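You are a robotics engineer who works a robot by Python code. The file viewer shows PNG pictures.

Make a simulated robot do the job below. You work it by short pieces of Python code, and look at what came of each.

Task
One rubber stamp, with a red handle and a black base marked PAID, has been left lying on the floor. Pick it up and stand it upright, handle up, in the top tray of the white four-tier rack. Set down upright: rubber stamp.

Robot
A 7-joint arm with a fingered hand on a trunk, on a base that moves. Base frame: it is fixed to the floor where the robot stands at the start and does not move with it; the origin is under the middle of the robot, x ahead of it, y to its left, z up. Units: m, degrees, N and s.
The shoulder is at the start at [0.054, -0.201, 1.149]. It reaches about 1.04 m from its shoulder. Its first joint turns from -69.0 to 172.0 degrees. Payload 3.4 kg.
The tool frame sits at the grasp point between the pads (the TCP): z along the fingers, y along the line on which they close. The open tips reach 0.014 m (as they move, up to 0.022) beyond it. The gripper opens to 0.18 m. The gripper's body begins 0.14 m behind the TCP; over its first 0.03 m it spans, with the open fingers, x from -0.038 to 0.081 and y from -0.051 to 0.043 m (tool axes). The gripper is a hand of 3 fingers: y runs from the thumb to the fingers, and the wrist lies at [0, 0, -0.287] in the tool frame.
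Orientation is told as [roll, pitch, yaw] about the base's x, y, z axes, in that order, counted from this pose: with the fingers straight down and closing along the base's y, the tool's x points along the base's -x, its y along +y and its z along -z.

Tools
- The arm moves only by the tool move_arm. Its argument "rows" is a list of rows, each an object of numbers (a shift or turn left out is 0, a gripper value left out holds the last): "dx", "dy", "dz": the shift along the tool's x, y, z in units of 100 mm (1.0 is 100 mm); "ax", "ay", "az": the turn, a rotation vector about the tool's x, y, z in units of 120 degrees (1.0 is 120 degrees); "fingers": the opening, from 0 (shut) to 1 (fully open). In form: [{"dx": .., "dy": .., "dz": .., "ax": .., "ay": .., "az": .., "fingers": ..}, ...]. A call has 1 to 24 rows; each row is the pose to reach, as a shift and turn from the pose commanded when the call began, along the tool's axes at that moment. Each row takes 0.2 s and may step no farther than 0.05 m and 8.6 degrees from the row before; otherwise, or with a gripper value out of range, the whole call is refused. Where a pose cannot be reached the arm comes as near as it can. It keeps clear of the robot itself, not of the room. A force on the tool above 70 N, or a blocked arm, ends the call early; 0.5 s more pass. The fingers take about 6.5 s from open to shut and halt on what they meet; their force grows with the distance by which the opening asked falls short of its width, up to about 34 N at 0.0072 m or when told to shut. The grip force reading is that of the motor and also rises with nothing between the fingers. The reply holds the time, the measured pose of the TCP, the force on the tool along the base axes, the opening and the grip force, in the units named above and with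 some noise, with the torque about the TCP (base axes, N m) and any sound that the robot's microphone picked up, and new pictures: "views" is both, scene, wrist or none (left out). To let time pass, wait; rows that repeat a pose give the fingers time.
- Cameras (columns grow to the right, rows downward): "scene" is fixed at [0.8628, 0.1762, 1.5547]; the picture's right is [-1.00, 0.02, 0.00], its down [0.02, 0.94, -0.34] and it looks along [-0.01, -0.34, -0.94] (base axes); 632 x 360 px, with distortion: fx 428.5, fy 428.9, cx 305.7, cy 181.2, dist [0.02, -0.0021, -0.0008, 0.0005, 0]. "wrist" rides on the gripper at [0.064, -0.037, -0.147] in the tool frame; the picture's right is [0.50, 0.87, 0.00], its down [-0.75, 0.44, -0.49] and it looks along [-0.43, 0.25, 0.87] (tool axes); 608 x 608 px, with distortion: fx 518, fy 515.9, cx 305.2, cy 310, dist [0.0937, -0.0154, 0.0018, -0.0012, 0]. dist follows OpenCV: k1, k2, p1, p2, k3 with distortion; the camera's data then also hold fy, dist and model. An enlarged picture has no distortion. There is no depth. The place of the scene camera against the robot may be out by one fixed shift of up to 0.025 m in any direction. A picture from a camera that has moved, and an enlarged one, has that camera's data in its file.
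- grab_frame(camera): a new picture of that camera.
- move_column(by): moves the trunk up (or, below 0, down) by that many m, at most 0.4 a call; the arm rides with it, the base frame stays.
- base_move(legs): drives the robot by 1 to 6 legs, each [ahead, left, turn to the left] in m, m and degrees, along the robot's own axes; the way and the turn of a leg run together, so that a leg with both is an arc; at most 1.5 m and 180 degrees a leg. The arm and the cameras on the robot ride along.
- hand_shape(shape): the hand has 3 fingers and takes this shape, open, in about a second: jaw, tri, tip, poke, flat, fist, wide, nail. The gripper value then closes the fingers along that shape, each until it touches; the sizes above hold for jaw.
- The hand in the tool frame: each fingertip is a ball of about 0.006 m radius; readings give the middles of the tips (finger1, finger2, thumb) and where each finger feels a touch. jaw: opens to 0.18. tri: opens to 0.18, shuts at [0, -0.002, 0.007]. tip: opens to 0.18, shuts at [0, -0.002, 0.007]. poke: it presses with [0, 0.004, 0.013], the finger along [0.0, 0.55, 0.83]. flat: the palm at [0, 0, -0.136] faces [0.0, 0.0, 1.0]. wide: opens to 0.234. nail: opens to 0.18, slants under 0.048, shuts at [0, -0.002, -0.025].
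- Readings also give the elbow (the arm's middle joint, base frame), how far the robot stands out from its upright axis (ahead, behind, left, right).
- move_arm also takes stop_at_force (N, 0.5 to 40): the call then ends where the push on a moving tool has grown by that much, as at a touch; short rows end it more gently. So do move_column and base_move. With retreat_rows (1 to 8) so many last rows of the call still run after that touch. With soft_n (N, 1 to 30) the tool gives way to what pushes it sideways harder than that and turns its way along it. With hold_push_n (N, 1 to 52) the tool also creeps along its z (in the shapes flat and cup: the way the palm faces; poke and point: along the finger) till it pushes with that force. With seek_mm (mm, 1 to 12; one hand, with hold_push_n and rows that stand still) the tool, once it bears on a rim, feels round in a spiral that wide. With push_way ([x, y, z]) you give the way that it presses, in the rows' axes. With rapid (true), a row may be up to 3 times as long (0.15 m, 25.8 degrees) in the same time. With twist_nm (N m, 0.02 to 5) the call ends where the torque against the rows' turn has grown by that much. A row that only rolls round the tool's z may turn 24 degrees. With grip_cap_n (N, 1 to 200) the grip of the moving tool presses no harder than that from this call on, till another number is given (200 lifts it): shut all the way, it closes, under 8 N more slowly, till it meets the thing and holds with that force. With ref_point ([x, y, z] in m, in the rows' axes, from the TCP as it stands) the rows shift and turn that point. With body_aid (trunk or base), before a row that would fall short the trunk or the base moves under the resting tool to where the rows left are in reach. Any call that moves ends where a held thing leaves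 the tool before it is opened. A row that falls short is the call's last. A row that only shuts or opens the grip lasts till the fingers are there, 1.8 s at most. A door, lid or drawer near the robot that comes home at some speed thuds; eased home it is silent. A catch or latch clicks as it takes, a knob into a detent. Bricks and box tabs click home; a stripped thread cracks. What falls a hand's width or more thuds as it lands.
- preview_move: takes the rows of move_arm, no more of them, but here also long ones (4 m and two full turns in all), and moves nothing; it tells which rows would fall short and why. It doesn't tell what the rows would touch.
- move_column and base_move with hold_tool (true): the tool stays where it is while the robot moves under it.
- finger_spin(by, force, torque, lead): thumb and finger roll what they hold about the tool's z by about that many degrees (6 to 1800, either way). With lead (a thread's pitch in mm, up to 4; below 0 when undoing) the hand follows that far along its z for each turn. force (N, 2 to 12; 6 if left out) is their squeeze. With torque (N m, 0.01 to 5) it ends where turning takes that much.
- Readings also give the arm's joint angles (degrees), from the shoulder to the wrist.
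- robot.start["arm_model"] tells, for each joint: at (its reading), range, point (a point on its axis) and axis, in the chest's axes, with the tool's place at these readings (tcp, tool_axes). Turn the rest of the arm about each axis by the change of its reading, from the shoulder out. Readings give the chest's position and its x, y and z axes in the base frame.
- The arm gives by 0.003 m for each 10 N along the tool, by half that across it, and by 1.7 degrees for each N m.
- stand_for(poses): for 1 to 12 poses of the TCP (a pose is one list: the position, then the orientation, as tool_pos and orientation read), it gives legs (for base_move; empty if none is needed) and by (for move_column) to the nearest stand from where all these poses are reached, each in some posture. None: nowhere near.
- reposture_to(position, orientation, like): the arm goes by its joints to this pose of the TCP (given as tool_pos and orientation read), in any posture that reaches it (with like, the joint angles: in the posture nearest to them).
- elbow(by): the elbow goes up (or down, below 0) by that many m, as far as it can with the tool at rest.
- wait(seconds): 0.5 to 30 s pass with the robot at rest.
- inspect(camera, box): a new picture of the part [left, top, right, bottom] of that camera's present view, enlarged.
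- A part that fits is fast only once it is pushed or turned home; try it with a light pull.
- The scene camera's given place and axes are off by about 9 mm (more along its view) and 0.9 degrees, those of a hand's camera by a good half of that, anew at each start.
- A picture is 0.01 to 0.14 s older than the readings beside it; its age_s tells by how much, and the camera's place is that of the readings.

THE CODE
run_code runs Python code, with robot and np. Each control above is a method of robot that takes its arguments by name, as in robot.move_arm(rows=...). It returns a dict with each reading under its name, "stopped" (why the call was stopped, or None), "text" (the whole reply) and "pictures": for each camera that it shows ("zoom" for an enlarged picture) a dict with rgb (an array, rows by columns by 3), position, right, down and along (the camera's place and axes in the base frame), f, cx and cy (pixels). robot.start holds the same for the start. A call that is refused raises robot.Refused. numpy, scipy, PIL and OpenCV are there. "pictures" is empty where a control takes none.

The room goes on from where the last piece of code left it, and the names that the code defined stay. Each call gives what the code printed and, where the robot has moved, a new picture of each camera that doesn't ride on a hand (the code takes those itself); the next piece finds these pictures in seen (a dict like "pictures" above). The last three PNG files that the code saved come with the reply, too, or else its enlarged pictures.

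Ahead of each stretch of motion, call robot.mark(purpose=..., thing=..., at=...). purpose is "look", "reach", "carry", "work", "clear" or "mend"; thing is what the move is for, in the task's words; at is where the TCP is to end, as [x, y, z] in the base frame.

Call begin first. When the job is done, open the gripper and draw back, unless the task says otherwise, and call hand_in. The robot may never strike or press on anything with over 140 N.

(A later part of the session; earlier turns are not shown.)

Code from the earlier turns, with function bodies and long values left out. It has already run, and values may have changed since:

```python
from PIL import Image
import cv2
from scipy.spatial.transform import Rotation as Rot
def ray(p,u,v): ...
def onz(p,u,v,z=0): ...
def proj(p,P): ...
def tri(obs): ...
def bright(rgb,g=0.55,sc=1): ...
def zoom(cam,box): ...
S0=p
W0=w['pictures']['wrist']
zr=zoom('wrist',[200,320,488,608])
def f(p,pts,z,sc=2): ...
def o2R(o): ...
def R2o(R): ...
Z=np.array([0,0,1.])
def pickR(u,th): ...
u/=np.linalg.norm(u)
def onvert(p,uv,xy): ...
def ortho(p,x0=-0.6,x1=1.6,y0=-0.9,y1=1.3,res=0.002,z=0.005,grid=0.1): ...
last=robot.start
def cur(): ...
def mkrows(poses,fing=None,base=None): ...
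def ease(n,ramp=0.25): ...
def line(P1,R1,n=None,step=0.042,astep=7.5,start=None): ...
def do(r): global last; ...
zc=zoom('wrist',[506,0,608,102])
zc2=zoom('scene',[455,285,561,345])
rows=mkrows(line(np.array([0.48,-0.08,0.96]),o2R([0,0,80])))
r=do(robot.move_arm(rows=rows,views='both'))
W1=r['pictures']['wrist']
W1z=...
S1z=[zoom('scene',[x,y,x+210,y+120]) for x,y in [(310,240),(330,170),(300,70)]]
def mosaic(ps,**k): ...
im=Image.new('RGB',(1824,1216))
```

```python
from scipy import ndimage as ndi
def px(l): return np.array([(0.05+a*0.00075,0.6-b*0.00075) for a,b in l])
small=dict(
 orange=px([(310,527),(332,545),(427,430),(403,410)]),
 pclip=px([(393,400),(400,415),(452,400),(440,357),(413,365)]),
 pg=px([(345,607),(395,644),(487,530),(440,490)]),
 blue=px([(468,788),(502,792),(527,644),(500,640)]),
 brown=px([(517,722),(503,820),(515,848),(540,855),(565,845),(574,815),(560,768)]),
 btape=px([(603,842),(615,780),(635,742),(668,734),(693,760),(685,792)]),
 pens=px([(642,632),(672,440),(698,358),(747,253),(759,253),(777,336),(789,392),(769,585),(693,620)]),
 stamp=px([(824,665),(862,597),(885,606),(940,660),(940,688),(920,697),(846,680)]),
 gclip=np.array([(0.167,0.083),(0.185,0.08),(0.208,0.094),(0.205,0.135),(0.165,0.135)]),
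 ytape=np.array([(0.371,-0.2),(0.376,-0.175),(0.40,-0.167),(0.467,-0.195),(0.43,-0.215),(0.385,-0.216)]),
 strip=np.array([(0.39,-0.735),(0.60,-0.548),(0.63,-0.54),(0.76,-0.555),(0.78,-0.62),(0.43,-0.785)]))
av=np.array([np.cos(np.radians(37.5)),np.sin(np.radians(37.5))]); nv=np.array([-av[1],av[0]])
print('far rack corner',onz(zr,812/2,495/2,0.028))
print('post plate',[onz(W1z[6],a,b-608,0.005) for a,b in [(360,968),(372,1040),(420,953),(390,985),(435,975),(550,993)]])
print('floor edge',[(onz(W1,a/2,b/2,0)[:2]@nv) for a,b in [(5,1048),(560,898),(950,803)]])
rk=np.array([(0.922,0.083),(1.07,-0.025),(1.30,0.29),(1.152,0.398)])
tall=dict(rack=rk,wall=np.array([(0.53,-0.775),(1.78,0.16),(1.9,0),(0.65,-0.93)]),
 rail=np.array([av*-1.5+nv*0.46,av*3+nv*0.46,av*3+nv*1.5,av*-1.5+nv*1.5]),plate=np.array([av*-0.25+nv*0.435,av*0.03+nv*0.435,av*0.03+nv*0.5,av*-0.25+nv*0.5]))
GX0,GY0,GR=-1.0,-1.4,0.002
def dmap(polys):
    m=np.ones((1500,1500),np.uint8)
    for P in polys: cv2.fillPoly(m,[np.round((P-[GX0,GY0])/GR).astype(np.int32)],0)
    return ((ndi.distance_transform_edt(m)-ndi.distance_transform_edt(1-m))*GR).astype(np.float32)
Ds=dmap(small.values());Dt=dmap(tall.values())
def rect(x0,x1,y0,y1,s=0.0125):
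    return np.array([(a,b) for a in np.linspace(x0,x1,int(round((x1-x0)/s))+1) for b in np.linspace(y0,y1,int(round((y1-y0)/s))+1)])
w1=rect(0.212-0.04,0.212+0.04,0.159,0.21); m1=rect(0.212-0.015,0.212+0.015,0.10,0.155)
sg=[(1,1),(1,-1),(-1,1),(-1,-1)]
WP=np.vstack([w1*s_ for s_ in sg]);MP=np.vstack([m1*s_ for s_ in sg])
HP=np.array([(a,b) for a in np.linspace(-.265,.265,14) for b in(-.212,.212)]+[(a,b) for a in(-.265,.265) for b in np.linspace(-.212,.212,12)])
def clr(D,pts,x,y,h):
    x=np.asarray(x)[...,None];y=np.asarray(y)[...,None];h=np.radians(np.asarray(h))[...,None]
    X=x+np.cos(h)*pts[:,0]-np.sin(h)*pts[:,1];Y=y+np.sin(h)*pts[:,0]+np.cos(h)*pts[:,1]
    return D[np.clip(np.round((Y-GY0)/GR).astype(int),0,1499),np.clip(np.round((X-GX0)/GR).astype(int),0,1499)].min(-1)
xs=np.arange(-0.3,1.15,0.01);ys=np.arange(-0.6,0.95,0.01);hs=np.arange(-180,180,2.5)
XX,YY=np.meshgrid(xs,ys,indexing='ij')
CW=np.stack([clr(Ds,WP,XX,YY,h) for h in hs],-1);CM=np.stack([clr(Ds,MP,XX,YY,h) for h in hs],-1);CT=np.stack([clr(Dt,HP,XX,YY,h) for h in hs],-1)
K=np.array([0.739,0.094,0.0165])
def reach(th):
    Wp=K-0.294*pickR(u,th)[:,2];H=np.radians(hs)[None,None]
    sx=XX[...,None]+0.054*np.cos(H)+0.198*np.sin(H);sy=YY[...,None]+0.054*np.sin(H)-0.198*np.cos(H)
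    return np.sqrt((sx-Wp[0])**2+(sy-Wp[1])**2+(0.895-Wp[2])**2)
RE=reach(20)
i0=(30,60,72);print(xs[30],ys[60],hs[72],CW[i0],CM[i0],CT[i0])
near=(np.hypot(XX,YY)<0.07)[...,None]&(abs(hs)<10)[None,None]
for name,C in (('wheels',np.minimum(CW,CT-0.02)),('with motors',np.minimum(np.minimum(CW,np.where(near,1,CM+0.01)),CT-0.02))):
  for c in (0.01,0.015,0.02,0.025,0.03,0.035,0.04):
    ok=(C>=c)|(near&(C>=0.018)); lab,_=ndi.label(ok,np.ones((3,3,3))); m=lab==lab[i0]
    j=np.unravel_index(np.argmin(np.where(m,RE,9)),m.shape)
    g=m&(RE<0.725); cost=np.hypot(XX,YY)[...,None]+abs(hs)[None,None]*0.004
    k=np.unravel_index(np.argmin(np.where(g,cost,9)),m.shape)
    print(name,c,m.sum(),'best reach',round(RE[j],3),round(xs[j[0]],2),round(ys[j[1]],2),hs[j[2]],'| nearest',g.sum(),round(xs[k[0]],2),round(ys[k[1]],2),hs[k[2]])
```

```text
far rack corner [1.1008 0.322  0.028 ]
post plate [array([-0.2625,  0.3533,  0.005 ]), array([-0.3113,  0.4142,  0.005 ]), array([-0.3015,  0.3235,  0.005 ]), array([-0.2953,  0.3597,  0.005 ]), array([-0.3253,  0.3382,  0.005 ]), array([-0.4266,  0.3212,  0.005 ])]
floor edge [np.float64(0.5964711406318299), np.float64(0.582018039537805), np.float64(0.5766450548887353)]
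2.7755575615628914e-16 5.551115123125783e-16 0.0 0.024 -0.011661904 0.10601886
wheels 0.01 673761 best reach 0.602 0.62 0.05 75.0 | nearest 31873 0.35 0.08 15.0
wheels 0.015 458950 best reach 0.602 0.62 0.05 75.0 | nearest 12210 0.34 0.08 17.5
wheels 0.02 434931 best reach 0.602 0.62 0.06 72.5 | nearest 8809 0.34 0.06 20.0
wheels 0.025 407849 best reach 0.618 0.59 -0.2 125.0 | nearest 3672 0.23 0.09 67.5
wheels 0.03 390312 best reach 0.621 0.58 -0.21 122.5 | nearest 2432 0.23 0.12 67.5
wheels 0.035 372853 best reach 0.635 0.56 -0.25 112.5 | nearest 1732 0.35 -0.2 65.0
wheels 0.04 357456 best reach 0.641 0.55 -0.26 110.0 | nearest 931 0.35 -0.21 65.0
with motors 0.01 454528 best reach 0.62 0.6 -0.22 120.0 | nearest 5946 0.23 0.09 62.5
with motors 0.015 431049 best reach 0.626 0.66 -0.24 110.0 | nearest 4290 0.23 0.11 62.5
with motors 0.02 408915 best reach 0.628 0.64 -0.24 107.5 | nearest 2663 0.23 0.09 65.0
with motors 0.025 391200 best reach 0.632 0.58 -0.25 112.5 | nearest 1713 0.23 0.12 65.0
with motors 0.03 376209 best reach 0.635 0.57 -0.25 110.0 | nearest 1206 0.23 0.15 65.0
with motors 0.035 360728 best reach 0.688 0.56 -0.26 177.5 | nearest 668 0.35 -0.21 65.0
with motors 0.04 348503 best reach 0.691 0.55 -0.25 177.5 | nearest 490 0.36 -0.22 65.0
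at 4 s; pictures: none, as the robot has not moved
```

```python
from scipy.optimize import differential_evolution, minimize
import time
rk=np.array([(0.920,0.082),(1.07,-0.028),(1.262,0.232),(1.108,0.342)]); tall['rack']=rk
Dt=dmap(tall.values()); Da=dmap([tall['wall'],tall['rail']])
AP=np.array([(0.59,-0.09),(0.45,0.02),(0.55,-0.18),(0.38,-0.486),(0.44,-0.45),(0.05,0.257)])
WPb=np.vstack([np.array([p_ for p_ in rect(0.172,0.252,0.159,0.21,0.02) if abs(p_[0]-0.212)>0.039 or abs(p_[1]-0.1845)>0.025])*s_ for s_ in sg])
MPb=np.vstack([rect(0.197,0.227,0.10,0.13,0.03)*s_ for s_ in sg])
def roll(q,legs,n=30):
    out=[];x,y,h=q
    for a,l,t in legs:
        s=np.arange(1,n+1)/n; w=np.radians(t); 
        if abs(w)<1e-6: S_,C_=s,0*s
        else: S_,C_=np.sin(w*s)/w,(1-np.cos(w*s))/w
        dx=a*S_-l*C_;dy=a*C_+l*S_;H=np.radians(h)
        X=x+np.cos(H)*dx-np.sin(H)*dy;Y=y+np.sin(H)*dx+np.cos(H)*dy;Hh=h+t*s
        out.append(np.stack([X,Y,Hh],1));x,y,h=X[-1],Y[-1],Hh[-1]
    return np.vstack(out)
def leg(q0,q1):
    H=np.radians(q0[2]);d=np.array(q1[:2])-q0[:2];dx=np.cos(H)*d[0]+np.sin(H)*d[1];dy=-np.sin(H)*d[0]+np.cos(H)*d[1]
    w=np.radians(q1[2]-q0[2])
    if abs(w)<1e-6: return [dx,dy,0.]
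    S_,C_=np.sin(w)/w,(1-np.cos(w))/w;k=S_*S_+C_*C_
    return [(S_*dx+C_*dy)/k,(-C_*dx+S_*dy)/k,q1[2]-q0[2]]
def pclr(T):
    cw=clr(Ds,WPb,*T.T);cm=clr(Ds,MPb,*T.T);ct=clr(Dt,HP,*T.T);ca=clr(Da,AP,*T.T)
    return cw,cm,ct,ca
q0=np.array(last['robot x, y, heading'])
Wp=K-0.294*pickR(u,22)[:,2]
def shoulder(q):
    H=np.radians(q[2]);return np.array([q[0]+0.054*np.cos(H)+0.198*np.sin(H),q[1]+0.054*np.sin(H)-0.198*np.cos(H),0.895])
def ev(v,det=False):
    Q=np.vstack([q0,v.reshape(-1,3)*[1,1,200]]);L=[leg(Q[i],Q[i+1]) for i in range(len(Q)-1)];T=roll(q0,L)
    cw,cm,ct,ca=pclr(T)
    H=np.radians(T[:,2]);fl=np.stack([T[:,0]+0.212*np.cos(H)-0.13*np.sin(H),T[:,1]+0.212*np.sin(H)+0.13*np.cos(H)],1)
    trav=np.cumsum(np.linalg.norm(np.diff(np.vstack([[0.21,0.127],fl]),axis=0),axis=1))
    c=np.minimum(np.minimum(cw+np.clip(0.025-trav*0.4,0,1),cm+0.01+np.clip(0.075-trav*0.7,0,1)),np.minimum(ct-0.03,ca-0.08))
    re=np.linalg.norm(shoulder(Q[-1])-Wp);ln=sum(np.sqrt(a*a+l*l+(np.radians(t)*0.28)**2) for a,l,t in L)
    cost=-c.min()+0.012*ln+max(0,re-0.72)*3+max(0,-0.14-T[:,0].min())+0.5*np.mean(np.clip(0.01-c,0,1))
    if det: return dict(c=c.min(),re=re,ln=ln,Q=Q,L=np.array(L),cw=cw.min(),ct=ct.min(),ca=ca.min())
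    return cost
def cem(m,sd,it=50,n=60,seed=0):
    rg=np.random.default_rng(seed);C=np.diag(sd**2);best=(9,None)
    for i in range(it):
        X=rg.multivariate_normal(m,C,n);c=np.array([ev(x) for x in X]);o=np.argsort(c)[:12]
        if c[o[0]]<best[0]:best=(c[o[0]],X[o[0]])
        D=X[o]-m;C=0.7*C+0.3*D.T@D/12;m=X[o].mean(0)
    return best
t0=time.time();res=[]
for goal in ([0.35,-0.21,65],[0.23,0.12,65]):
  for nl in (2,3):
    for sd in range(3):
        g=np.array(goal)/[1,1,200];m=np.concatenate([g*(i/(nl-1))**2+(np.array([-0.05,-0.05,0]) if i<nl-1 else 0) for i in range(nl)])
        b=cem(m,np.array([0.1]*(3*nl-3)+[0.02]*3),it=45,n=50,seed=sd);d=ev(b[1],True);res.append((b,d))
        print(goal,nl,round(b[0],4),{k:np.round(d[k],3).tolist() for k in('c','re','ln','Q')},round(time.time()-t0))
```

```text
[0.35, -0.21, 65] 2 0.0069 {'c': 0.002, 're': 0.714, 'ln': 0.696, 'Q': [[-0.002, -0.003, 0.3], [0.07, -0.081, -17.25], [0.39, -0.215, 66.842]]} 1
[0.35, -0.21, 65] 2 0.0066 {'c': 0.002, 're': 0.716, 'ln': 0.655, 'Q': [[-0.002, -0.003, 0.3], [0.079, -0.095, -13.929], [0.385, -0.202, 63.161]]} 2
[0.35, -0.21, 65] 2 0.0065 {'c': 0.002, 're': 0.71, 'ln': 0.702, 'Q': [[-0.002, -0.003, 0.3], [0.068, -0.081, -17.651], [0.39, -0.211, 67.852]]} 3
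[0.35, -0.21, 65] 3 0.0038 {'c': 0.006, 're': 0.708, 'ln': 0.796, 'Q': [[-0.002, -0.003, 0.3], [-0.008, 0.04, -19.374], [0.103, -0.161, 3.615], [0.402, -0.202, 64.462]]} 4
[0.35, -0.21, 65] 3 0.0066 {'c': 0.002, 're': 0.718, 'ln': 0.715, 'Q': [[-0.002, -0.003, 0.3], [0.053, -0.061, -24.048], [0.108, -0.126, -8.752], [0.369, -0.195, 64.007]]} 6
[0.35, -0.21, 65] 3 -0.0178 {'c': 0.03, 're': 0.719, 'ln': 1.015, 'Q': [[-0.002, -0.003, 0.3], [-0.055, -0.105, 43.673], [-0.008, -0.377, 30.594], [0.418, -0.26, 69.397]]} 7
[0.23, 0.12, 65] 2 0.0142 {'c': -0.006, 're': 0.718, 'ln': 0.576, 'Q': [[-0.002, -0.003, 0.3], [-0.046, -0.005, 35.609], [0.265, 0.186, 66.167]]} 8
[0.23, 0.12, 65] 2 0.0142 {'c': -0.006, 're': 0.718, 'ln': 0.552, 'Q': [[-0.002, -0.003, 0.3], [-0.047, 0.057, 25.501], [0.265, 0.175, 70.289]]} 9
[0.23, 0.12, 65] 2 0.0139 {'c': -0.006, 're': 0.719, 'ln': 0.53, 'Q': [[-0.002, -0.003, 0.3], [-0.002, 0.026, 36.184], [0.266, 0.195, 66.167]]} 10
[0.23, 0.12, 65] 3 0.0137 {'c': -0.006, 're': 0.715, 'ln': 0.546, 'Q': [[-0.002, -0.003, 0.3], [-0.026, 0.026, 24.214], [0.016, 0.032, 38.025], [0.274, 0.182, 71.358]]} 11
[0.23, 0.12, 65] 3 0.014 {'c': -0.006, 're': 0.718, 'ln': 0.571, 'Q': [[-0.002, -0.003, 0.3], [-0.054, 0.035, 14.149], [-0.061, 0.036, 27.426], [0.26, 0.159, 70.846]]} 12
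[0.23, 0.12, 65] 3 0.0142 {'c': -0.007, 're': 0.716, 'ln': 0.52, 'Q': [[-0.002, -0.003, 0.3], [-0.001, 0.03, 8.238], [-0.006, 0.071, 29.066], [0.264, 0.157, 72.102]]} 13
at 4 s; pictures: none, as the robot has not moved
```

```python
import scipy.sparse as sp
from scipy.sparse.csgraph import dijkstra
CT=np.stack([clr(Dt,HP,XX,YY,h) for h in hs],-1);CA=np.stack([clr(Da,AP,XX,YY,h) for h in hs],-1)
H_=np.radians(hs)[None,None];flx=XX[...,None]+0.212*np.cos(H_)-0.13*np.sin(H_);fly=YY[...,None]+0.212*np.sin(H_)+0.13*np.cos(H_);tr=np.hypot(flx-0.21,fly-0.127)+abs(H_)*0.1
C=np.minimum(np.minimum(CW+np.clip(0.025-tr*0.4,0,1),CM+0.01+np.clip(0.075-tr*0.7,0,1)),np.minimum(CT-0.03,CA-0.08));C[xs<-0.16]=-1
RE=reach(22);paths=[]
for cmin in (0.025,0.032,0.04):
    ok=C>=cmin;idx=-np.ones(C.shape,int);idx[ok]=np.arange(ok.sum());I=np.argwhere(ok);rr=[];cc=[];ww=[]
    for d in [(a,b,c) for a in(-1,0,1) for b in(-1,0,1) for c in(-1,0,1) if (a,b,c)>(0,0,0)]:
        J=I+d;v=((J>=0)&(J<C.shape)).all(1);j=idx[tuple(J[v].T)];i=np.nonzero(v)[0][j>=0];j=j[j>=0]
        rr.append(i);cc.append(j);ww.append(np.linalg.norm(np.array(d)*[.01,.01,.012])*(1+np.clip(0.06-C[tuple(I[i].T)],0,1)*30))
    G=sp.csr_matrix((np.concatenate(ww),(np.concatenate(rr),np.concatenate(cc))),shape=(len(I),)*2)
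    dist,pre=dijkstra(G,directed=False,indices=idx[i0],return_predecessors=True)
    goal=ok&(RE<0.72);lab,nl=ndi.label(goal,np.ones((3,3,3)));lb=lab[ok]
    for g in range(1,nl+1):
        m=np.nonzero(lb==g)[0];k=m[np.argmin(dist[m])]
        if dist[k]<2.2:
            pth=[k]
            while pre[pth[-1]]>=0:pth.append(pre[pth[-1]])
            Q=np.array([[xs[a],ys[b],hs[c]] for a,b,c in I[pth[::-1]]]);paths.append(Q)
            print(cmin,len(m),round(dist[k],2),np.round(Q[np.linspace(0,len(Q)-1,9).astype(int)],2).tolist())
res2=[]
for Q in paths:
    for nl in (3,4,5):
        m=(Q[np.linspace(0,len(Q)-1,nl+1).astype(int)[1:]]/[1,1,200]).ravel()
        b=min((cem(m,np.array([0.04]*(3*nl-3)+[0.01]*3),it=70,n=60,seed=sd) for sd in range(2)),key=lambda b:b[0]);d=ev(b[1],True);res2.append((b,d))
        print(nl,round(b[0],4),{k:np.round(d[k],3).tolist() for k in('c','re','ln','Q')})
```

```text
0.025 530 1.05 [[0.0, 0.0, 0.0], [-0.02, 0.01, 22.5], [-0.02, -0.08, 35.0], [-0.02, -0.17, 35.0], [0.03, -0.26, 35.0], [0.12, -0.35, 42.5], [0.21, -0.39, 55.0], [0.3, -0.34, 55.0], [0.39, -0.25, 72.5]]
0.025 489 1.0 [[0.0, 0.0, 0.0], [0.0, 0.03, 17.5], [0.0, -0.01, 37.5], [0.03, -0.09, 57.5], [0.07, -0.16, 77.5], [0.14, -0.22, 95.0], [0.22, -0.25, 115.0], [0.3, -0.25, 132.5], [0.38, -0.23, 142.5]]
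0.025 5 1.03 [[0.0, 0.0, 0.0], [0.0, 0.03, 17.5], [0.0, -0.01, 37.5], [0.03, -0.09, 57.5], [0.08, -0.17, 77.5], [0.16, -0.24, 97.5], [0.24, -0.27, 117.5], [0.32, -0.29, 135.0], [0.4, -0.3, 140.0]]
0.032 64 1.05 [[0.0, 0.0, 0.0], [-0.02, 0.01, 22.5], [-0.02, -0.08, 35.0], [-0.02, -0.17, 35.0], [0.03, -0.26, 35.0], [0.12, -0.35, 42.5], [0.21, -0.39, 55.0], [0.3, -0.34, 55.0], [0.39, -0.25, 72.5]]
0.032 353 1.0 [[0.0, 0.0, 0.0], [0.0, 0.03, 17.5], [0.0, -0.01, 37.5], [0.03, -0.09, 57.5], [0.07, -0.16, 77.5], [0.14, -0.22, 95.0], [0.22, -0.25, 115.0], [0.3, -0.25, 132.5], [0.38, -0.23, 142.5]]
0.04 17 1.05 [[0.0, 0.0, 0.0], [-0.02, 0.01, 22.5], [-0.02, -0.08, 35.0], [-0.02, -0.17, 35.0], [0.03, -0.26, 35.0], [0.12, -0.35, 42.5], [0.21, -0.39, 55.0], [0.3, -0.34, 55.0], [0.39, -0.25, 72.5]]
0.04 203 1.04 [[0.0, 0.0, 0.0], [0.0, 0.03, 20.0], [0.0, -0.02, 40.0], [0.03, -0.1, 60.0], [0.08, -0.17, 80.0], [0.16, -0.23, 100.0], [0.24, -0.25, 120.0], [0.32, -0.25, 137.5], [0.4, -0.21, 150.0]]
3 -0.0241 {'c': 0.035, 're': 0.717, 'ln': 0.916, 'Q': [[-0.002, -0.003, 0.3], [-0.113, -0.028, 13.731], [0.242, -0.392, 52.823], [0.402, -0.259, 73.47]]}
4 -0.0359 {'c': 0.047, 're': 0.719, 'ln': 0.913, 'Q': [[-0.002, -0.003, 0.3], [-0.035, 0.003, 24.261], [0.04, -0.315, 41.668], [0.275, -0.388, 56.13], [0.387, -0.249, 72.705]]}
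5 -0.0363 {'c': 0.047, 're': 0.719, 'ln': 0.919, 'Q': [[-0.002, -0.003, 0.3], [-0.005, 0.023, 17.266], [-0.052, -0.077, 32.984], [0.048, -0.296, 36.039], [0.284, -0.38, 55.883], [0.382, -0.246, 73.214]]}
3 -0.0363 {'c': 0.047, 're': 0.72, 'ln': 0.928, 'Q': [[-0.002, -0.003, 0.3], [0.027, 0.016, 20.681], [0.148, -0.205, 101.876], [0.395, -0.217, 148.136]]}
4 -0.0363 {'c': 0.047, 're': 0.72, 'ln': 0.929, 'Q': [[-0.002, -0.003, 0.3], [0.025, 0.02, 19.082], [0.083, -0.156, 79.772], [0.24, -0.234, 121.183], [0.395, -0.218, 148.165]]}
5 -0.0363 {'c': 0.047, 're': 0.72, 'ln': 0.925, 'Q': [[-0.002, -0.003, 0.3], [0.023, 0.015, 21.113], [0.058, -0.131, 68.365], [0.091, -0.164, 79.938], [0.226, -0.232, 117.856], [0.395, -0.218, 148.275]]}
3 -0.0223 {'c': 0.033, 're': 0.72, 'ln': 0.897, 'Q': [[-0.002, -0.003, 0.3], [0.043, -0.069, 40.946], [0.19, -0.248, 106.861], [0.4, -0.303, 141.16]]}
4 -0.0224 {'c': 0.033, 're': 0.72, 'ln': 0.891, 'Q': [[-0.002, -0.003, 0.3], [0.024, -0.062, 36.038], [0.168, -0.215, 96.779], [0.308, -0.296, 124.216], [0.4, -0.303, 140.985]]}
5 -0.0224 {'c': 0.033, 're': 0.72, 'ln': 0.892, 'Q': [[-0.002, -0.003, 0.3], [0.021, -0.063, 36.943], [0.048, -0.108, 54.04], [0.135, -0.2, 88.363], [0.22, -0.263, 110.021], [0.4, -0.303, 141.193]]}
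3 -0.0241 {'c': 0.035, 're': 0.717, 'ln': 0.916, 'Q': [[-0.002, -0.003, 0.3], [-0.113, -0.028, 13.731], [0.242, -0.392, 52.823], [0.402, -0.259, 73.47]]}
4 -0.0359 {'c': 0.047, 're': 0.719, 'ln': 0.913, 'Q': [[-0.002, -0.003, 0.3], [-0.035, 0.003, 24.261], [0.04, -0.315, 41.668], [0.275, -0.388, 56.13], [0.387, -0.249, 72.705]]}
5 -0.0363 {'c': 0.047, 're': 0.719, 'ln': 0.919, 'Q': [[-0.002, -0.003, 0.3], [-0.005, 0.023, 17.266], [-0.052, -0.077, 32.984], [0.048, -0.296, 36.039], [0.284, -0.38, 55.883], [0.382, -0.246, 73.214]]}
3 -0.0363 {'c': 0.047, 're': 0.72, 'ln': 0.928, 'Q': [[-0.002, -0.003, 0.3], [0.027, 0.016, 20.681], [0.148, -0.205, 101.876], [0.395, -0.217, 148.136]]}
4 -0.0363 {'c': 0.047, 're': 0.72, 'ln': 0.929, 'Q': [[-0.002, -0.003, 0.3], [0.025, 0.02, 19.082], [0.083, -0.156, 79.772], [0.24, -0.234, 121.183], [0.395, -0.218, 148.165]]}
5 -0.0363 {'c': 0.047, 're': 0.72, 'ln': 0.925, 'Q': [[-0.002, -0.003, 0.3], [0.023, 0.015, 21.113], [0.058, -0.131, 68.365], [0.091, -0.164, 79.938], [0.226, -0.232, 117.856], [0.395, -0.218, 148.275]]}
3 -0.0241 {'c': 0.035, 're': 0.717, 'ln': 0.916, 'Q': [[-0.002, -0.003, 0.3], [-0.113, -0.028, 13.731], [0.242, -0.392, 52.823], [0.402, -0.259, 73.47]]}
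4 -0.0359 {'c': 0.047, 're': 0.719, 'ln': 0.913, 'Q': [[-0.002, -0.003, 0.3], [-0.035, 0.003, 24.261], [0.04, -0.315, 41.668], [0.275, -0.388, 56.13], [0.387, -0.249, 72.705]]}
5 -0.0363 {'c': 0.047, 're': 0.719, 'ln': 0.919, 'Q': [[-0.002, -0.003, 0.3], [-0.005, 0.023, 17.266], [-0.052, -0.077, 32.984], [0.048, -0.296, 36.039], [0.284, -0.38, 55.883], [0.382, -0.246, 73.214]]}
3 -0.0363 {'c': 0.047, 're': 0.72, 'ln': 0.928, 'Q': [[-0.002, -0.003, 0.3], [0.026, 0.017, 20.392], [0.159, -0.21, 103.976], [0.395, -0.217, 148.146]]}
4 -0.0363 {'c': 0.047, 're': 0.72, 'ln': 0.924, 'Q': [[-0.002, -0.003, 0.3], [0.023, 0.013, 21.762], [0.102, -0.174, 87.032], [0.246, -0.233, 121.905], [0.395, -0.217, 148.184]]}
5 -0.0363 {'c': 0.047, 're': 0.72, 'ln': 0.931, 'Q': [[-0.002, -0.003, 0.3], [0.025, 0.02, 19.234], [0.03, -0.079, 50.518], [0.069, -0.145, 72.894], [0.191, -0.221, 110.4], [0.396, -0.217, 148.517]]}
at 4 s; pictures: none, as the robot has not moved
```

```python
from scipy.optimize import least_squares
AM=robot.start['arm_model'];qa=np.array(AM['at']);PT=np.array(AM['point']);AX=np.array(AM['axis']);AX/=np.linalg.norm(AX,axis=1)[:,None];RG=np.array(AM['range'])
def chest(q,dz=0):
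    Rz=Rot.from_euler('z',q[2],degrees=True).as_matrix()
    return np.array([q[0],q[1],0])+Rz@np.array([0.04,-0.003,1.15+dz]),Rz@Rot.from_euler('y',6.8,degrees=True).as_matrix()
def fk(j,ch):
    t,R=ch[0].copy(),ch[1].copy();pts=[]
    for i in range(7):
        pts.append(t+R@PT[i]);Ri=cv2.Rodrigues(AX[i]*np.radians(j[i]-qa[i]))[0];t=t+R@(PT[i]-Ri@PT[i]);R=R@Ri
    return t+R@np.array(AM['tcp']),R@np.array(AM['tool_axes']).T,np.array(pts)
def ik(P,R,ch,j0,w=0.0003):
    def f_(j):
        p,r_,_=fk(j,ch);return np.concatenate([(p-P)*10,cv2.Rodrigues(r_@R.T)[0].ravel()*2,(j-j0)*w])
    s=least_squares(f_,np.clip(j0,RG[:,0]+1,RG[:,1]-1),bounds=(RG[:,0],RG[:,1]),max_nfev=60);return s.x,np.linalg.norm(s.fun[:6])/10
jn=np.array(last['joint angles']);print(fk(jn,chest(q0))[0],last['tool_pos'])
def placeR(h,th):
    t=np.radians(th);hv=np.array([np.cos(np.radians(h)),np.sin(np.radians(h)),0]);z=np.cos(t)*hv-np.sin(t)*Z;y=-(np.cos(t)*Z+np.sin(t)*hv);return np.stack([np.cross(y,z),y,z],1)
for st in ([0.392,-0.245,73],[0.42,-0.21,148]):
    print('stand',st)
    R=pickR(u,22);P=K-0.007*R[:,2]
    for j0 in ([40,10,-30,30,-60,40,60],[30,10,0,30,0,40,0],[30,10,0,30,90,40,-60],[30,10,0,30,0,-40,0]):
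        j,e=ik(P,R,chest(st,-0.25),np.array(j0,float));print(' pick',j.round(),round(e,4),fk(j,chest(st,-0.25))[2][3])
    for h in (-36,0,25,54):
        R=placeR(h,22);P=np.array([1.03,0.09,0.82])
        for dz in (-0.25,0):
            j,e=ik(P,R,chest(st,dz),np.array([20,40,-20,90,-60,20,60.]));print(' place',h,dz,j.round(),round(e,4),fk(j,chest(st,dz))[2][3])
```

```text
[ 0.4754 -0.0719  0.9642] [0.4781, -0.0776, 0.9606]
stand [0.392, -0.245, 73]
 pick [ 24.  26. -52.  29. -83.  39.  66.] 0.0 [ 0.7782 -0.1731  0.5665]
 pick [ 28.  29. -69.  30. -66.  34.  64.] 0.0001 [ 0.7907 -0.1648  0.5757]
 pick [ 20.  28. -50.  55.  68. -41. -78.] 0.0 [ 0.7802 -0.1956  0.5633]
 pick [ 14.  14. -14.  52.  44. -55. -92.] 0.0001 [ 0.702  -0.1968  0.5313]
 place -36 -0.25 [-40. 147.  27.  86. -96. 113. 133.] 0.0001 [ 0.8612 -0.0582  1.1075]
 place -36 0 [ -66.  147.   29.   81. -100.   98.  150.] 0.0176 [0.88   0.0042 1.2228]
 place 0 -0.25 [ -19.  145.   15.  119. -112.   90.  131.] 0.0001 [ 0.8508 -0.1529  1.1748]
 place 0 0 [ -60.  147.   21.  110. -126.   91.  158.] 0.0001 [ 0.8804 -0.0067  1.2521]
 place 25 -0.25 [   8.  101.   11.  137. -141.   95.   92.] 0.0001 [ 0.9662 -0.3303  0.9812]
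 place 25 0 [ -57.  123.   22.  128. -164.   93.  141.] 0.0001 [ 0.9607 -0.1397  1.2229]
 place 54 -0.25 [ -12.   52.   58.  134. -130.   76.   22.] 0.0 [ 0.888  -0.3927  0.6894]
 place 54 0 [ -27.   31.   38.  125. -150.   39.   16.] 0.0 [ 0.7589 -0.4619  0.8707]
stand [0.42, -0.21, 148]
 pick [-37.  10.  19.  37. -42.  35.  33.] 0.0 [ 0.7208 -0.0761  0.6069]
 pick [-41.  18.  -6.  44.  -5.  27.  19.] 0.0 [ 0.7498 -0.0483  0.6286]
 pick [-36.  37. -48.  59.  73.  30. -24.] 0.0 [0.7604 0.0656 0.6491]
 pick [ -17.   -4.   84.   57.   52.  -63. -119.] 0.0002 [ 0.6058 -0.0872  0.5432]
 place -36 -0.25 [ -26.  136. -121.  114.  -38.   21.  105.] 0.0001 [0.5199 0.2967 1.1269]
 place -36 0 [-49. 109. -80. 101. -60.  25. 153.] 0.0001 [0.6061 0.3481 1.2   ]
 place 0 -0.25 [  -2.  147. -117.  130. -132.   37.  172.] 0.0317 [0.5711 0.2024 1.2063]
 place 0 0 [  62.  138. -141.  125. -155.   82.  172.] 0.0001 [0.8232 0.0941 1.283 ]
 place 25 -0.25 [  19.  147. -126.  142. -164.   72.  172.] 0.0754 [0.6707 0.1375 1.198 ]
 place 25 0 [  57.  132. -145.  129. -164.   80.  172.] 0.0546 [0.8083 0.1295 1.288 ]
 place 54 -0.25 [  13.  147. -121.  144. -164.   69.  172.] 0.1471 [0.6442 0.1554 1.2044]
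 place 54 0 [  52.  118. -147.  129. -164.   85.  172.] 0.1373 [0.7763 0.2106 1.2484]
at 4 s; pictures: none, as the robot has not moved
```

```python
def pickR2(u,th,lean): return Rot.from_rotvec(u*np.radians(lean)).as_matrix()@pickR(u,th)
R=pickR2(u,22,8);Wp=K-0.298*R[:,2];print(Wp)
def ev2(v):
    d=ev(v,True);T=roll(q0,d['L']);cw,cm,ct,ca=pclr(T)
    return ev(v)+max(0,d['re']-0.697)*3+0.5*np.mean(np.clip(0.07-np.minimum(cw,cm+0.01),0,1))
def cem2(fn,m,sd,it=80,n=60,seed=0):
    rg=np.random.default_rng(seed);C=np.diag(sd**2);best=(9,None)
    for i in range(it):
        X=rg.multivariate_normal(m,C,n);c=np.array([fn(x) for x in X]);o=np.argsort(c)[:12]
        if c[o[0]]<best[0]:best=(c[o[0]],X[o[0]])
        D=X[o]-m;C=0.7*C+0.3*D.T@D/12;m=X[o].mean(0)
    return best
m=(np.array([[-0.035, 0.003, 24.261], [0.04, -0.315, 41.668], [0.275, -0.388, 56.13], [0.387, -0.249, 72.705]])/[1,1,200]).ravel()
b=min((cem2(ev2,m,np.full(12,0.015),seed=s_) for s_ in range(3)),key=lambda b:b[0]);plan=ev(b[1],True);print(plan)
def drawpath(T,fn='a.png'):
    k=dict(x0=-0.5,x1=1.2,y0=-0.9,y1=0.6,res=0.00125)
    im=mosaic([W1,S0],**k);tp=lambda P:np.round(np.stack([(P[:,0]+0.5),(0.6-P[:,1])],1)/0.00125).astype(np.int32)
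    for P in list(small.values())+list(tall.values()):cv2.polylines(im,[tp(P)],True,(255,0,0),1)
    for x,y,h in list(T[::3])+[T[-1]]:
        H=np.radians(h);M=np.array([[np.cos(H),np.sin(H)],[-np.sin(H),np.cos(H)]])
        for s_,col in zip(sg,[(0,255,0),(0,128,255),(255,0,255),(255,255,255)]):
            P=np.array([(.162,.159),(.162,.21),(.262,.21),(.262,.159),(.24,.159),(.24,.1),(.184,.1),(.184,.159)])*s_
            cv2.polylines(im,[tp(P@M+[x,y])],True,col,1)
    Image.fromarray(im).save(fn)
T=roll(q0,plan['L']);drawpath(T)
for c in pclr(T):print(np.round(c[::5],3))
```

```text
[0.8209 0.0089 0.2901]
{'c': np.float64(0.046280384927836184), 're': np.float64(0.6969122474247194), 'ln': np.float64(1.0114783790208484), 'Q': array([[-0.0019, -0.0034,  0.3   ],
       [-0.0669,  0.0231, 25.4783],
       [ 0.0488, -0.3776, 42.5107],
       [ 0.2908, -0.3827, 56.303 ],
       [ 0.3794, -0.2302, 71.0013]]), 'L': array([[-0.0579,  0.0406, 25.1783],
       [-0.1285, -0.3984, 17.0325],
       [ 0.154 , -0.1875, 13.7922],
       [ 0.1765, -0.0117, 14.6983]]), 'cw': np.float32(0.024), 'ct': np.float32(0.09963935), 'ca': np.float32(0.1264911)}
[0.024 0.044 0.066 0.089 0.111 0.123 0.113 0.099 0.072 0.07  0.078 0.094
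 0.113 0.1   0.092 0.088 0.093 0.1   0.066 0.06  0.061 0.064 0.067 0.067]
[-0.016 -0.008  0.01   0.03   0.055  0.066  0.06   0.066  0.066  0.085
  0.115  0.118  0.123  0.094  0.073  0.062  0.054  0.056  0.057  0.048
  0.043  0.056  0.058  0.044]
[0.106 0.103 0.102 0.101 0.103 0.108 0.128 0.207 0.284 0.359 0.43  0.456
 0.402 0.372 0.341 0.307 0.272 0.237 0.203 0.192 0.181 0.179 0.186 0.193]
[0.281 0.257 0.232 0.211 0.191 0.173 0.171 0.226 0.286 0.294 0.247 0.199
 0.158 0.148 0.14  0.134 0.128 0.128 0.132 0.164 0.196 0.232 0.269 0.307]
at 4 s; pictures: a.png
```

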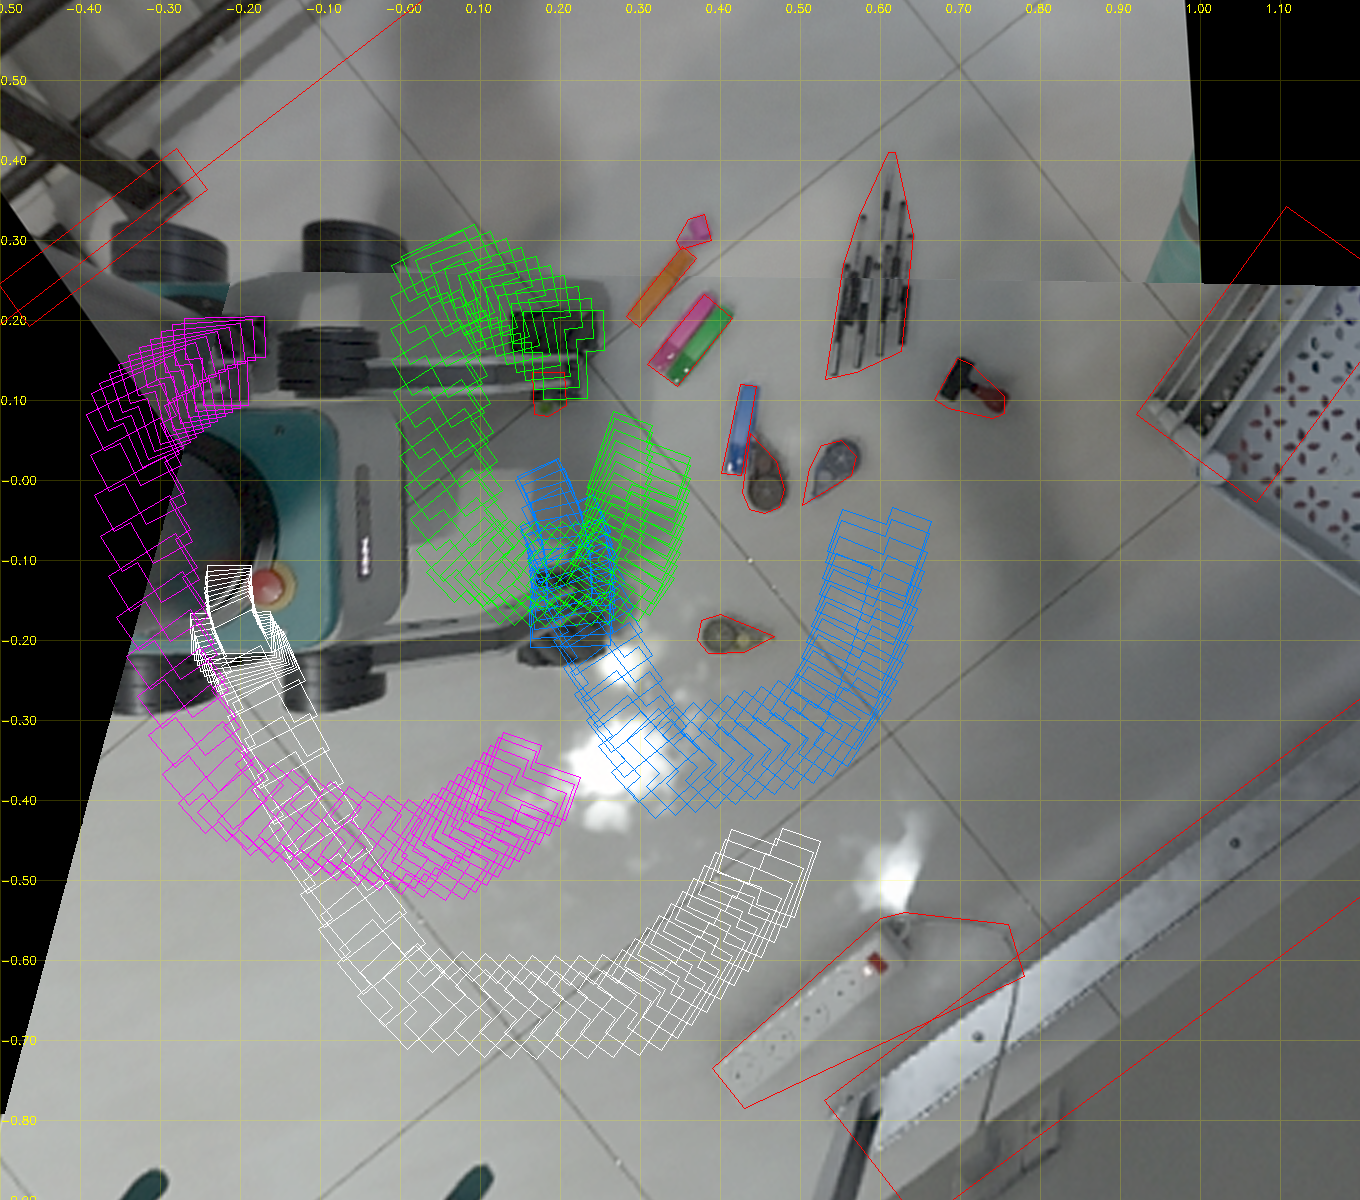

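```python
X,e=tri([(S0,953/3,255/3),(W0,30/2,462/2)]);print('wall switch',X,e,X[:2]@nv, tall['wall'][:2]@nv)
Qp=plan['Q']
def tool_at(q):
    qq=np.array(last['robot x, y, heading']);P=np.array(last['tool_pos'])-[qq[0],qq[1],0]
    return [float(v) for v in np.round(Rot.from_euler('z',q[2]-qq[2],degrees=True).apply(P)+[q[0],q[1],0],3)]
robot.mark(purpose='reach',thing='rubber stamp',at=tool_at(Qp[-1]))
r=do(robot.base_move(legs=[[float(v) for v in plan['L'][0]]]))
print('planned',Qp[1])
bright(r['pictures']['scene']['rgb'],sc=3).save('a.png')
print({k:v for k,v in r['pictures']['scene'].items() if k!='rgb'})
W2=robot.grab_frame(camera='wrist')['pictures']['wrist'];r2=r;bright(W2['rgb'],sc=2).save('b.png')
```

```text
wall switch [ 0.8113 -0.5652  0.377 ] [0.003407904461645006, 0.003407904461644972] -0.9422532834861809 [-0.9375 -0.9567]
clock: 6.0
tool_pos: [0.4019, 0.1548, 0.9609]
orientation: [-0.1, 0.1, 104.3]
wrist_force: [-0.9, -0.1, -0.6]
moment: [0.01, 0.0, -0.03]
grip_width: 0.1797
grasp_force: 0.0
shape: jaw
fingertips: [[0.0836, 0.0482, 0.0075], [-0.083, 0.0475, 0.0066], [0.0005, -0.0958, 0.0066]]
joint angles: [101.9, 37.6, -81.2, 105.1, -83.2, 100.6, 78.6]
elbow: [0.4504, -0.1896, 1.1819]
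trunk travel left (down, up): [-0.256, 0.286]
robot x, y, heading: [-0.0639, 0.0253, 24.7]
stands out: [0.589, 0.278, 0.265, 0.487]
chest position: [-0.0272, 0.0414, 1.1501]
chest axes: [[0.9028, 0.4129, -0.1202], [-0.4155, 0.9096, 0.0032], [0.1106, 0.047, 0.9927]]
planned [-0.0669  0.0231 25.4783]
{'position': array([0.8628, 0.1762, 1.5547]), 'right': array([-0.9999,  0.0166,  0.    ]), 'down': array([ 0.0156,  0.9412, -0.3375]), 'along': array([-0.0056, -0.3374, -0.9413]), 'f': 428.5, 'cx': 305.7, 'cy': 181.2, 'fy': 428.9, 'dist': array([ 0.02  , -0.0021, -0.0008,  0.0005,  0.    ]), 'model': 'radial', 'age_s': 0.097}
at 6 s; pictures: scene, a.png, b.png
```

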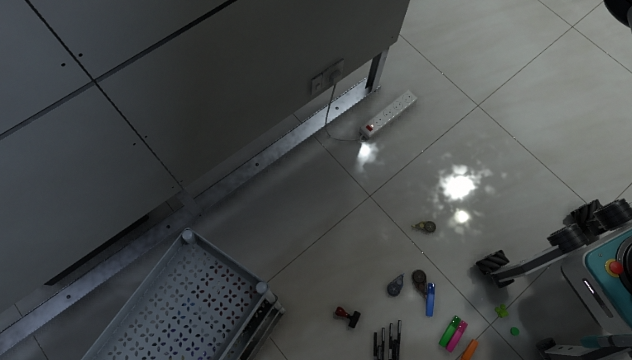

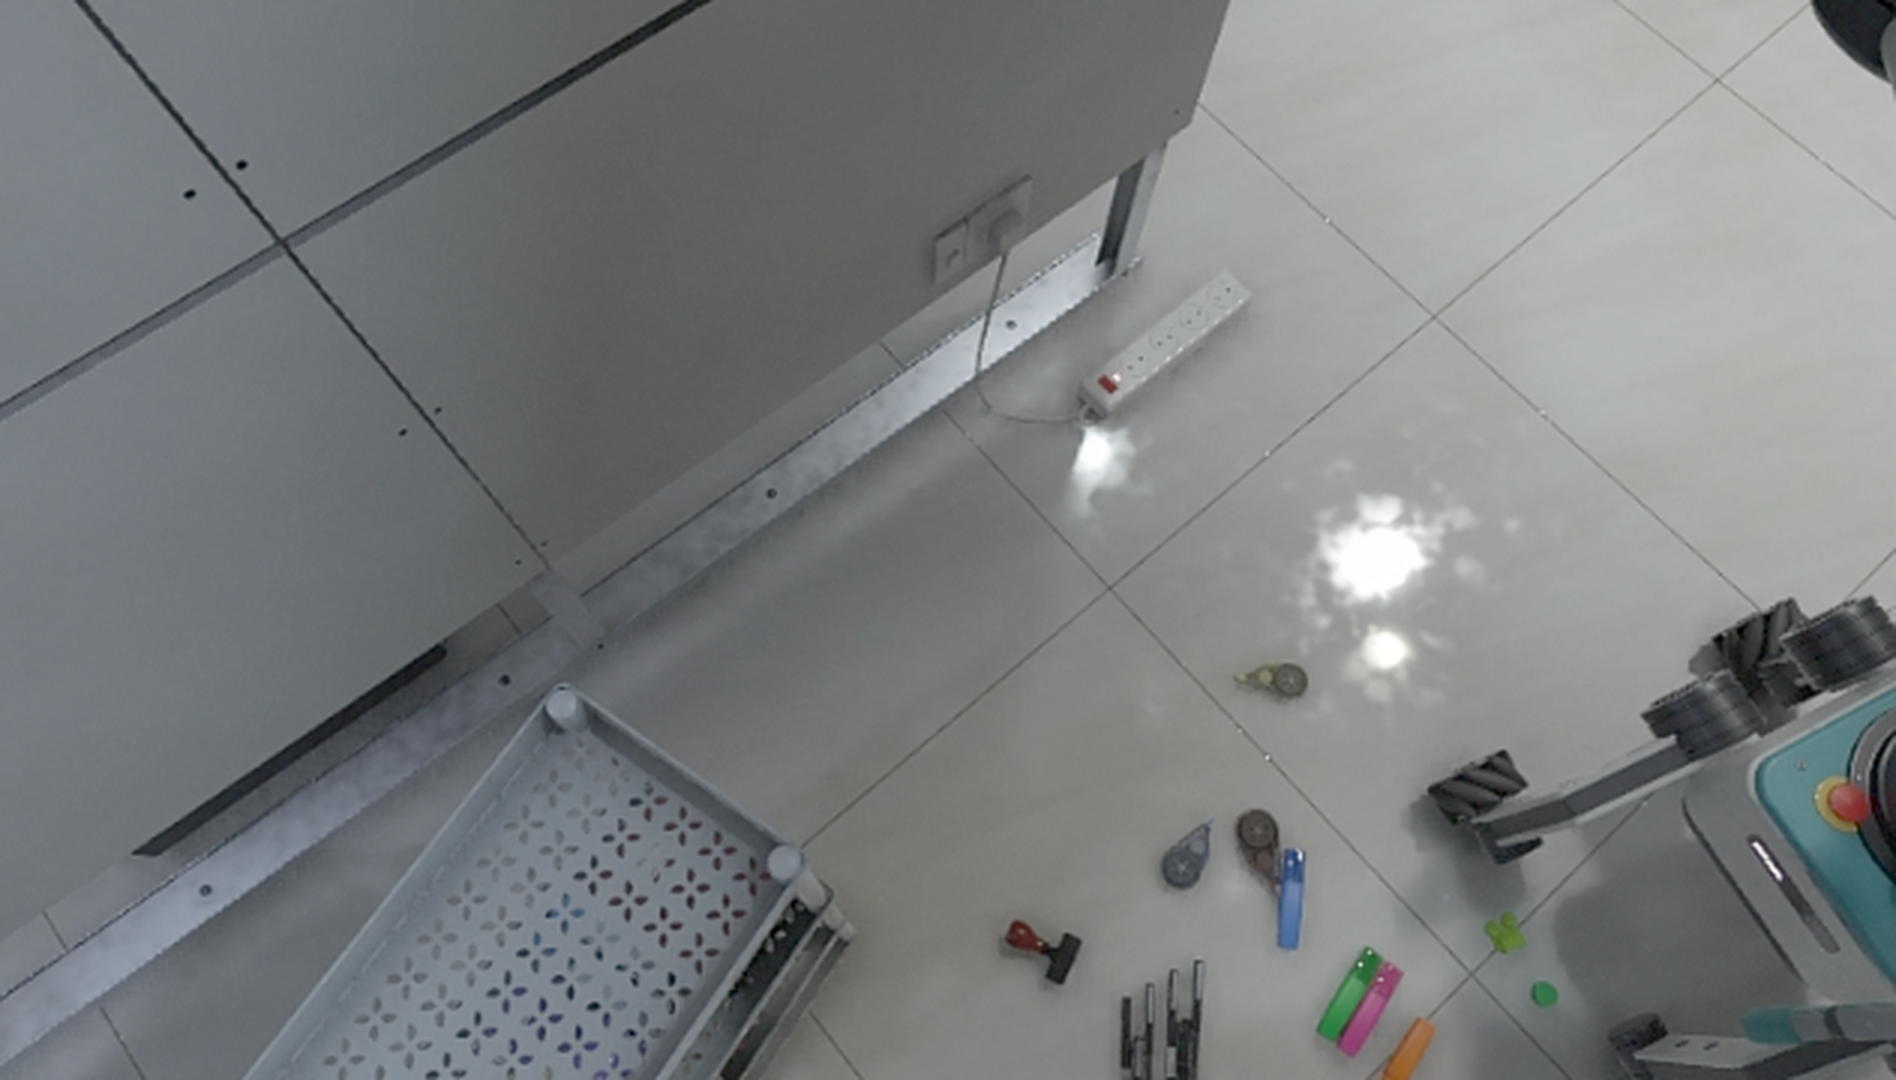

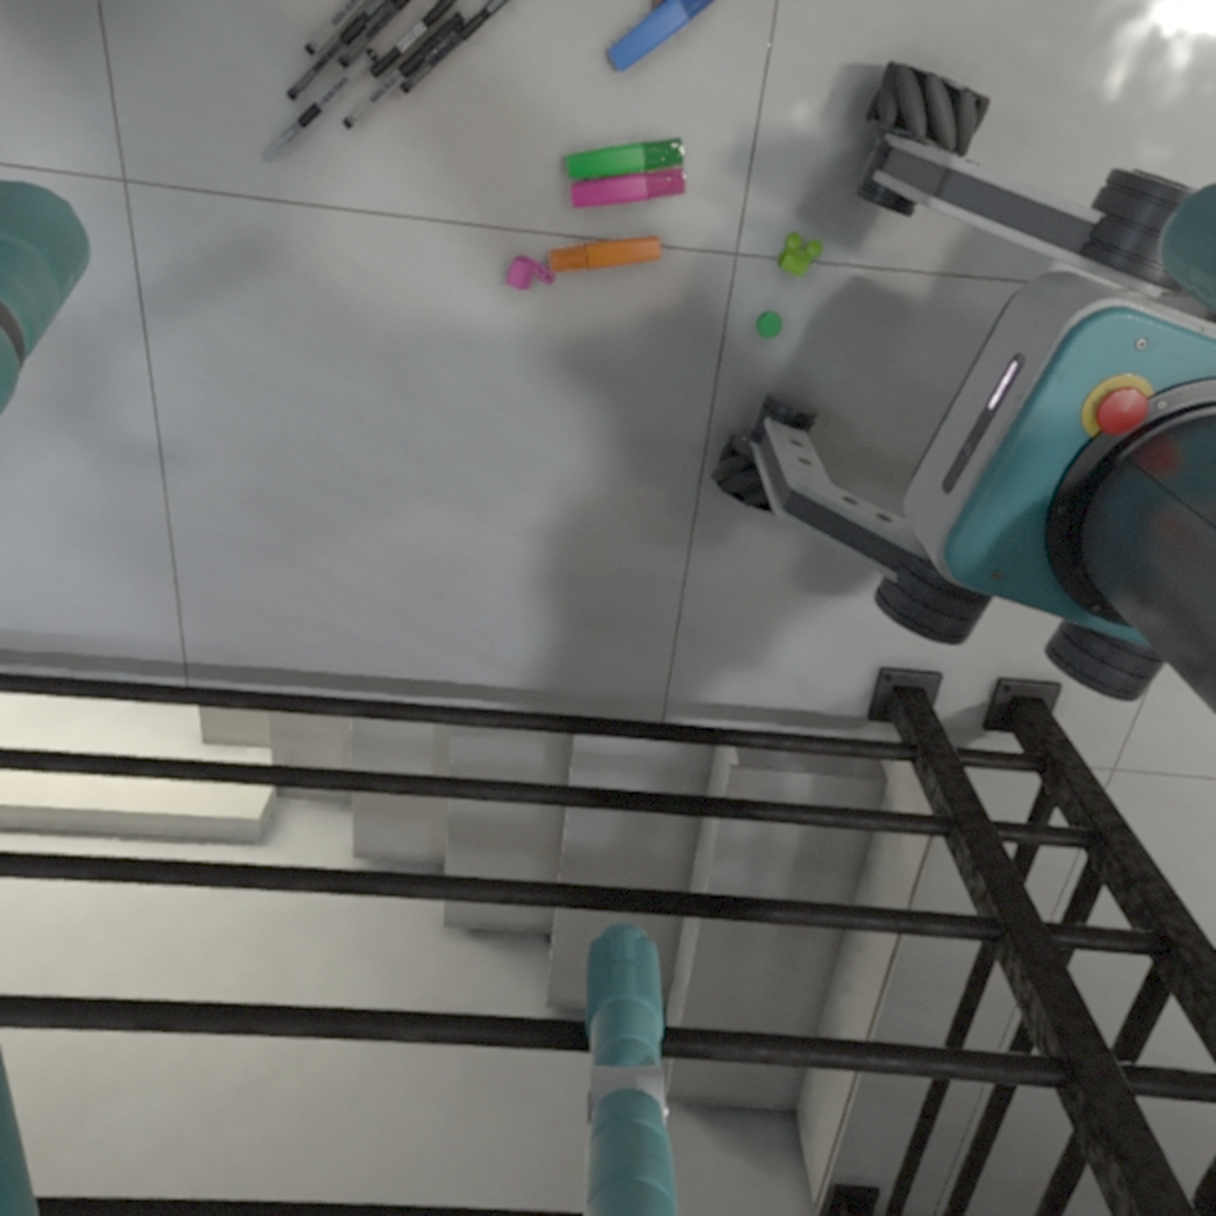

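```python
S2=r['pictures']['scene']
zz=zoom('wrist',[340,90,460,210]);bright(zz['rgb'],sc=1.5).save('b.png')
gd=onz(W2,768/2,324/2,0.003);print(gd,onz(S2,1545/3,994/3,0.003),onz(W2,797/2,257/2,0.008),onz(S2,1505/3,935/3,0.008))
print('in S0 at',proj(S0,gd)*3)
small['disc']=gd[:2]+0.016*np.array([(np.cos(t),np.sin(t)) for t in np.linspace(0,6.28,10)])
Ds=dmap(small.values())
def mkev(qs,lim=0.697):
  def e(v,det=False):
    Q=np.vstack([qs,v.reshape(-1,3)*[1,1,200]]);L=[leg(Q[i],Q[i+1]) for i in range(len(Q)-1)];T=roll(qs,L)
    cw,cm,ct,ca=pclr(T);c=np.minimum(np.minimum(cw,cm+0.01),np.minimum(ct-0.05,ca-0.08))
    re=np.linalg.norm(shoulder(Q[-1])-Wp);ln=sum(np.sqrt(a*a+l*l+(np.radians(t)*0.28)**2) for a,l,t in L)
    if det: return dict(c=c.min(),re=re,ln=ln,Q=Q,L=np.array(L),cw=cw.min(),cm=cm.min(),ct=ct.min(),ca=ca.min())
    return -c.min()+0.012*ln+max(0,re-lim)*3+max(0,-0.14-T[:,0].min())+0.5*np.mean(np.clip(0.07-c,0,1))
  return e
qs=np.array(last['robot x, y, heading']);e=mkev(qs)
m=(Qp[2:]/[1,1,200]).ravel()
b=min((cem2(e,m,np.full(9,0.025),seed=s_) for s_ in range(3)),key=lambda b:b[0]);plan=e(b[1],True);print(plan)
T=roll(qs,plan['L']);drawpath(T)
for c in pclr(T):print(np.round(c[::4],3))
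```

```text
[0.1517 0.179  0.003 ] [0.1518 0.1735 0.003 ] [0.1821 0.1149 0.008 ] [0.1878 0.1095 0.008 ]
in S0 at [[1546.1174  999.2521]]
{'c': np.float32(0.052379243), 're': np.float64(0.6969747479431034), 'ln': np.float64(0.9601685210903875), 'Q': array([[-0.0639,  0.0253, 24.7   ],
       [ 0.0194, -0.4413, 52.3012],
       [ 0.2967, -0.3711, 56.3269],
       [ 0.3852, -0.2423, 72.7882]]), 'L': array([[-0.2274, -0.4211, 27.6012],
       [ 0.2188, -0.1843,  4.0257],
       [ 0.1548, -0.0247, 16.4612]]), 'cw': np.float32(0.05517246), 'cm': np.float32(0.04237924), 'ct': np.float32(0.1259365), 'ca': np.float32(0.13243866)}
[0.086 0.065 0.077 0.1   0.098 0.108 0.125 0.144 0.13  0.106 0.092 0.08
 0.079 0.084 0.09  0.067 0.062 0.058 0.057 0.055 0.056 0.058 0.059]
[0.042 0.06  0.092 0.113 0.147 0.154 0.159 0.171 0.152 0.122 0.092 0.067
 0.056 0.046 0.049 0.054 0.049 0.044 0.051 0.066 0.062 0.051 0.045]
[0.126 0.198 0.267 0.331 0.38  0.42  0.463 0.41  0.378 0.354 0.33  0.304
 0.279 0.252 0.226 0.204 0.191 0.179 0.174 0.173 0.176 0.18  0.185]
[0.172 0.215 0.263 0.314 0.308 0.276 0.244 0.213 0.198 0.186 0.177 0.166
 0.157 0.148 0.14  0.139 0.162 0.188 0.216 0.244 0.274 0.304 0.334]
at 6 s; pictures: b.png, a.png
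```

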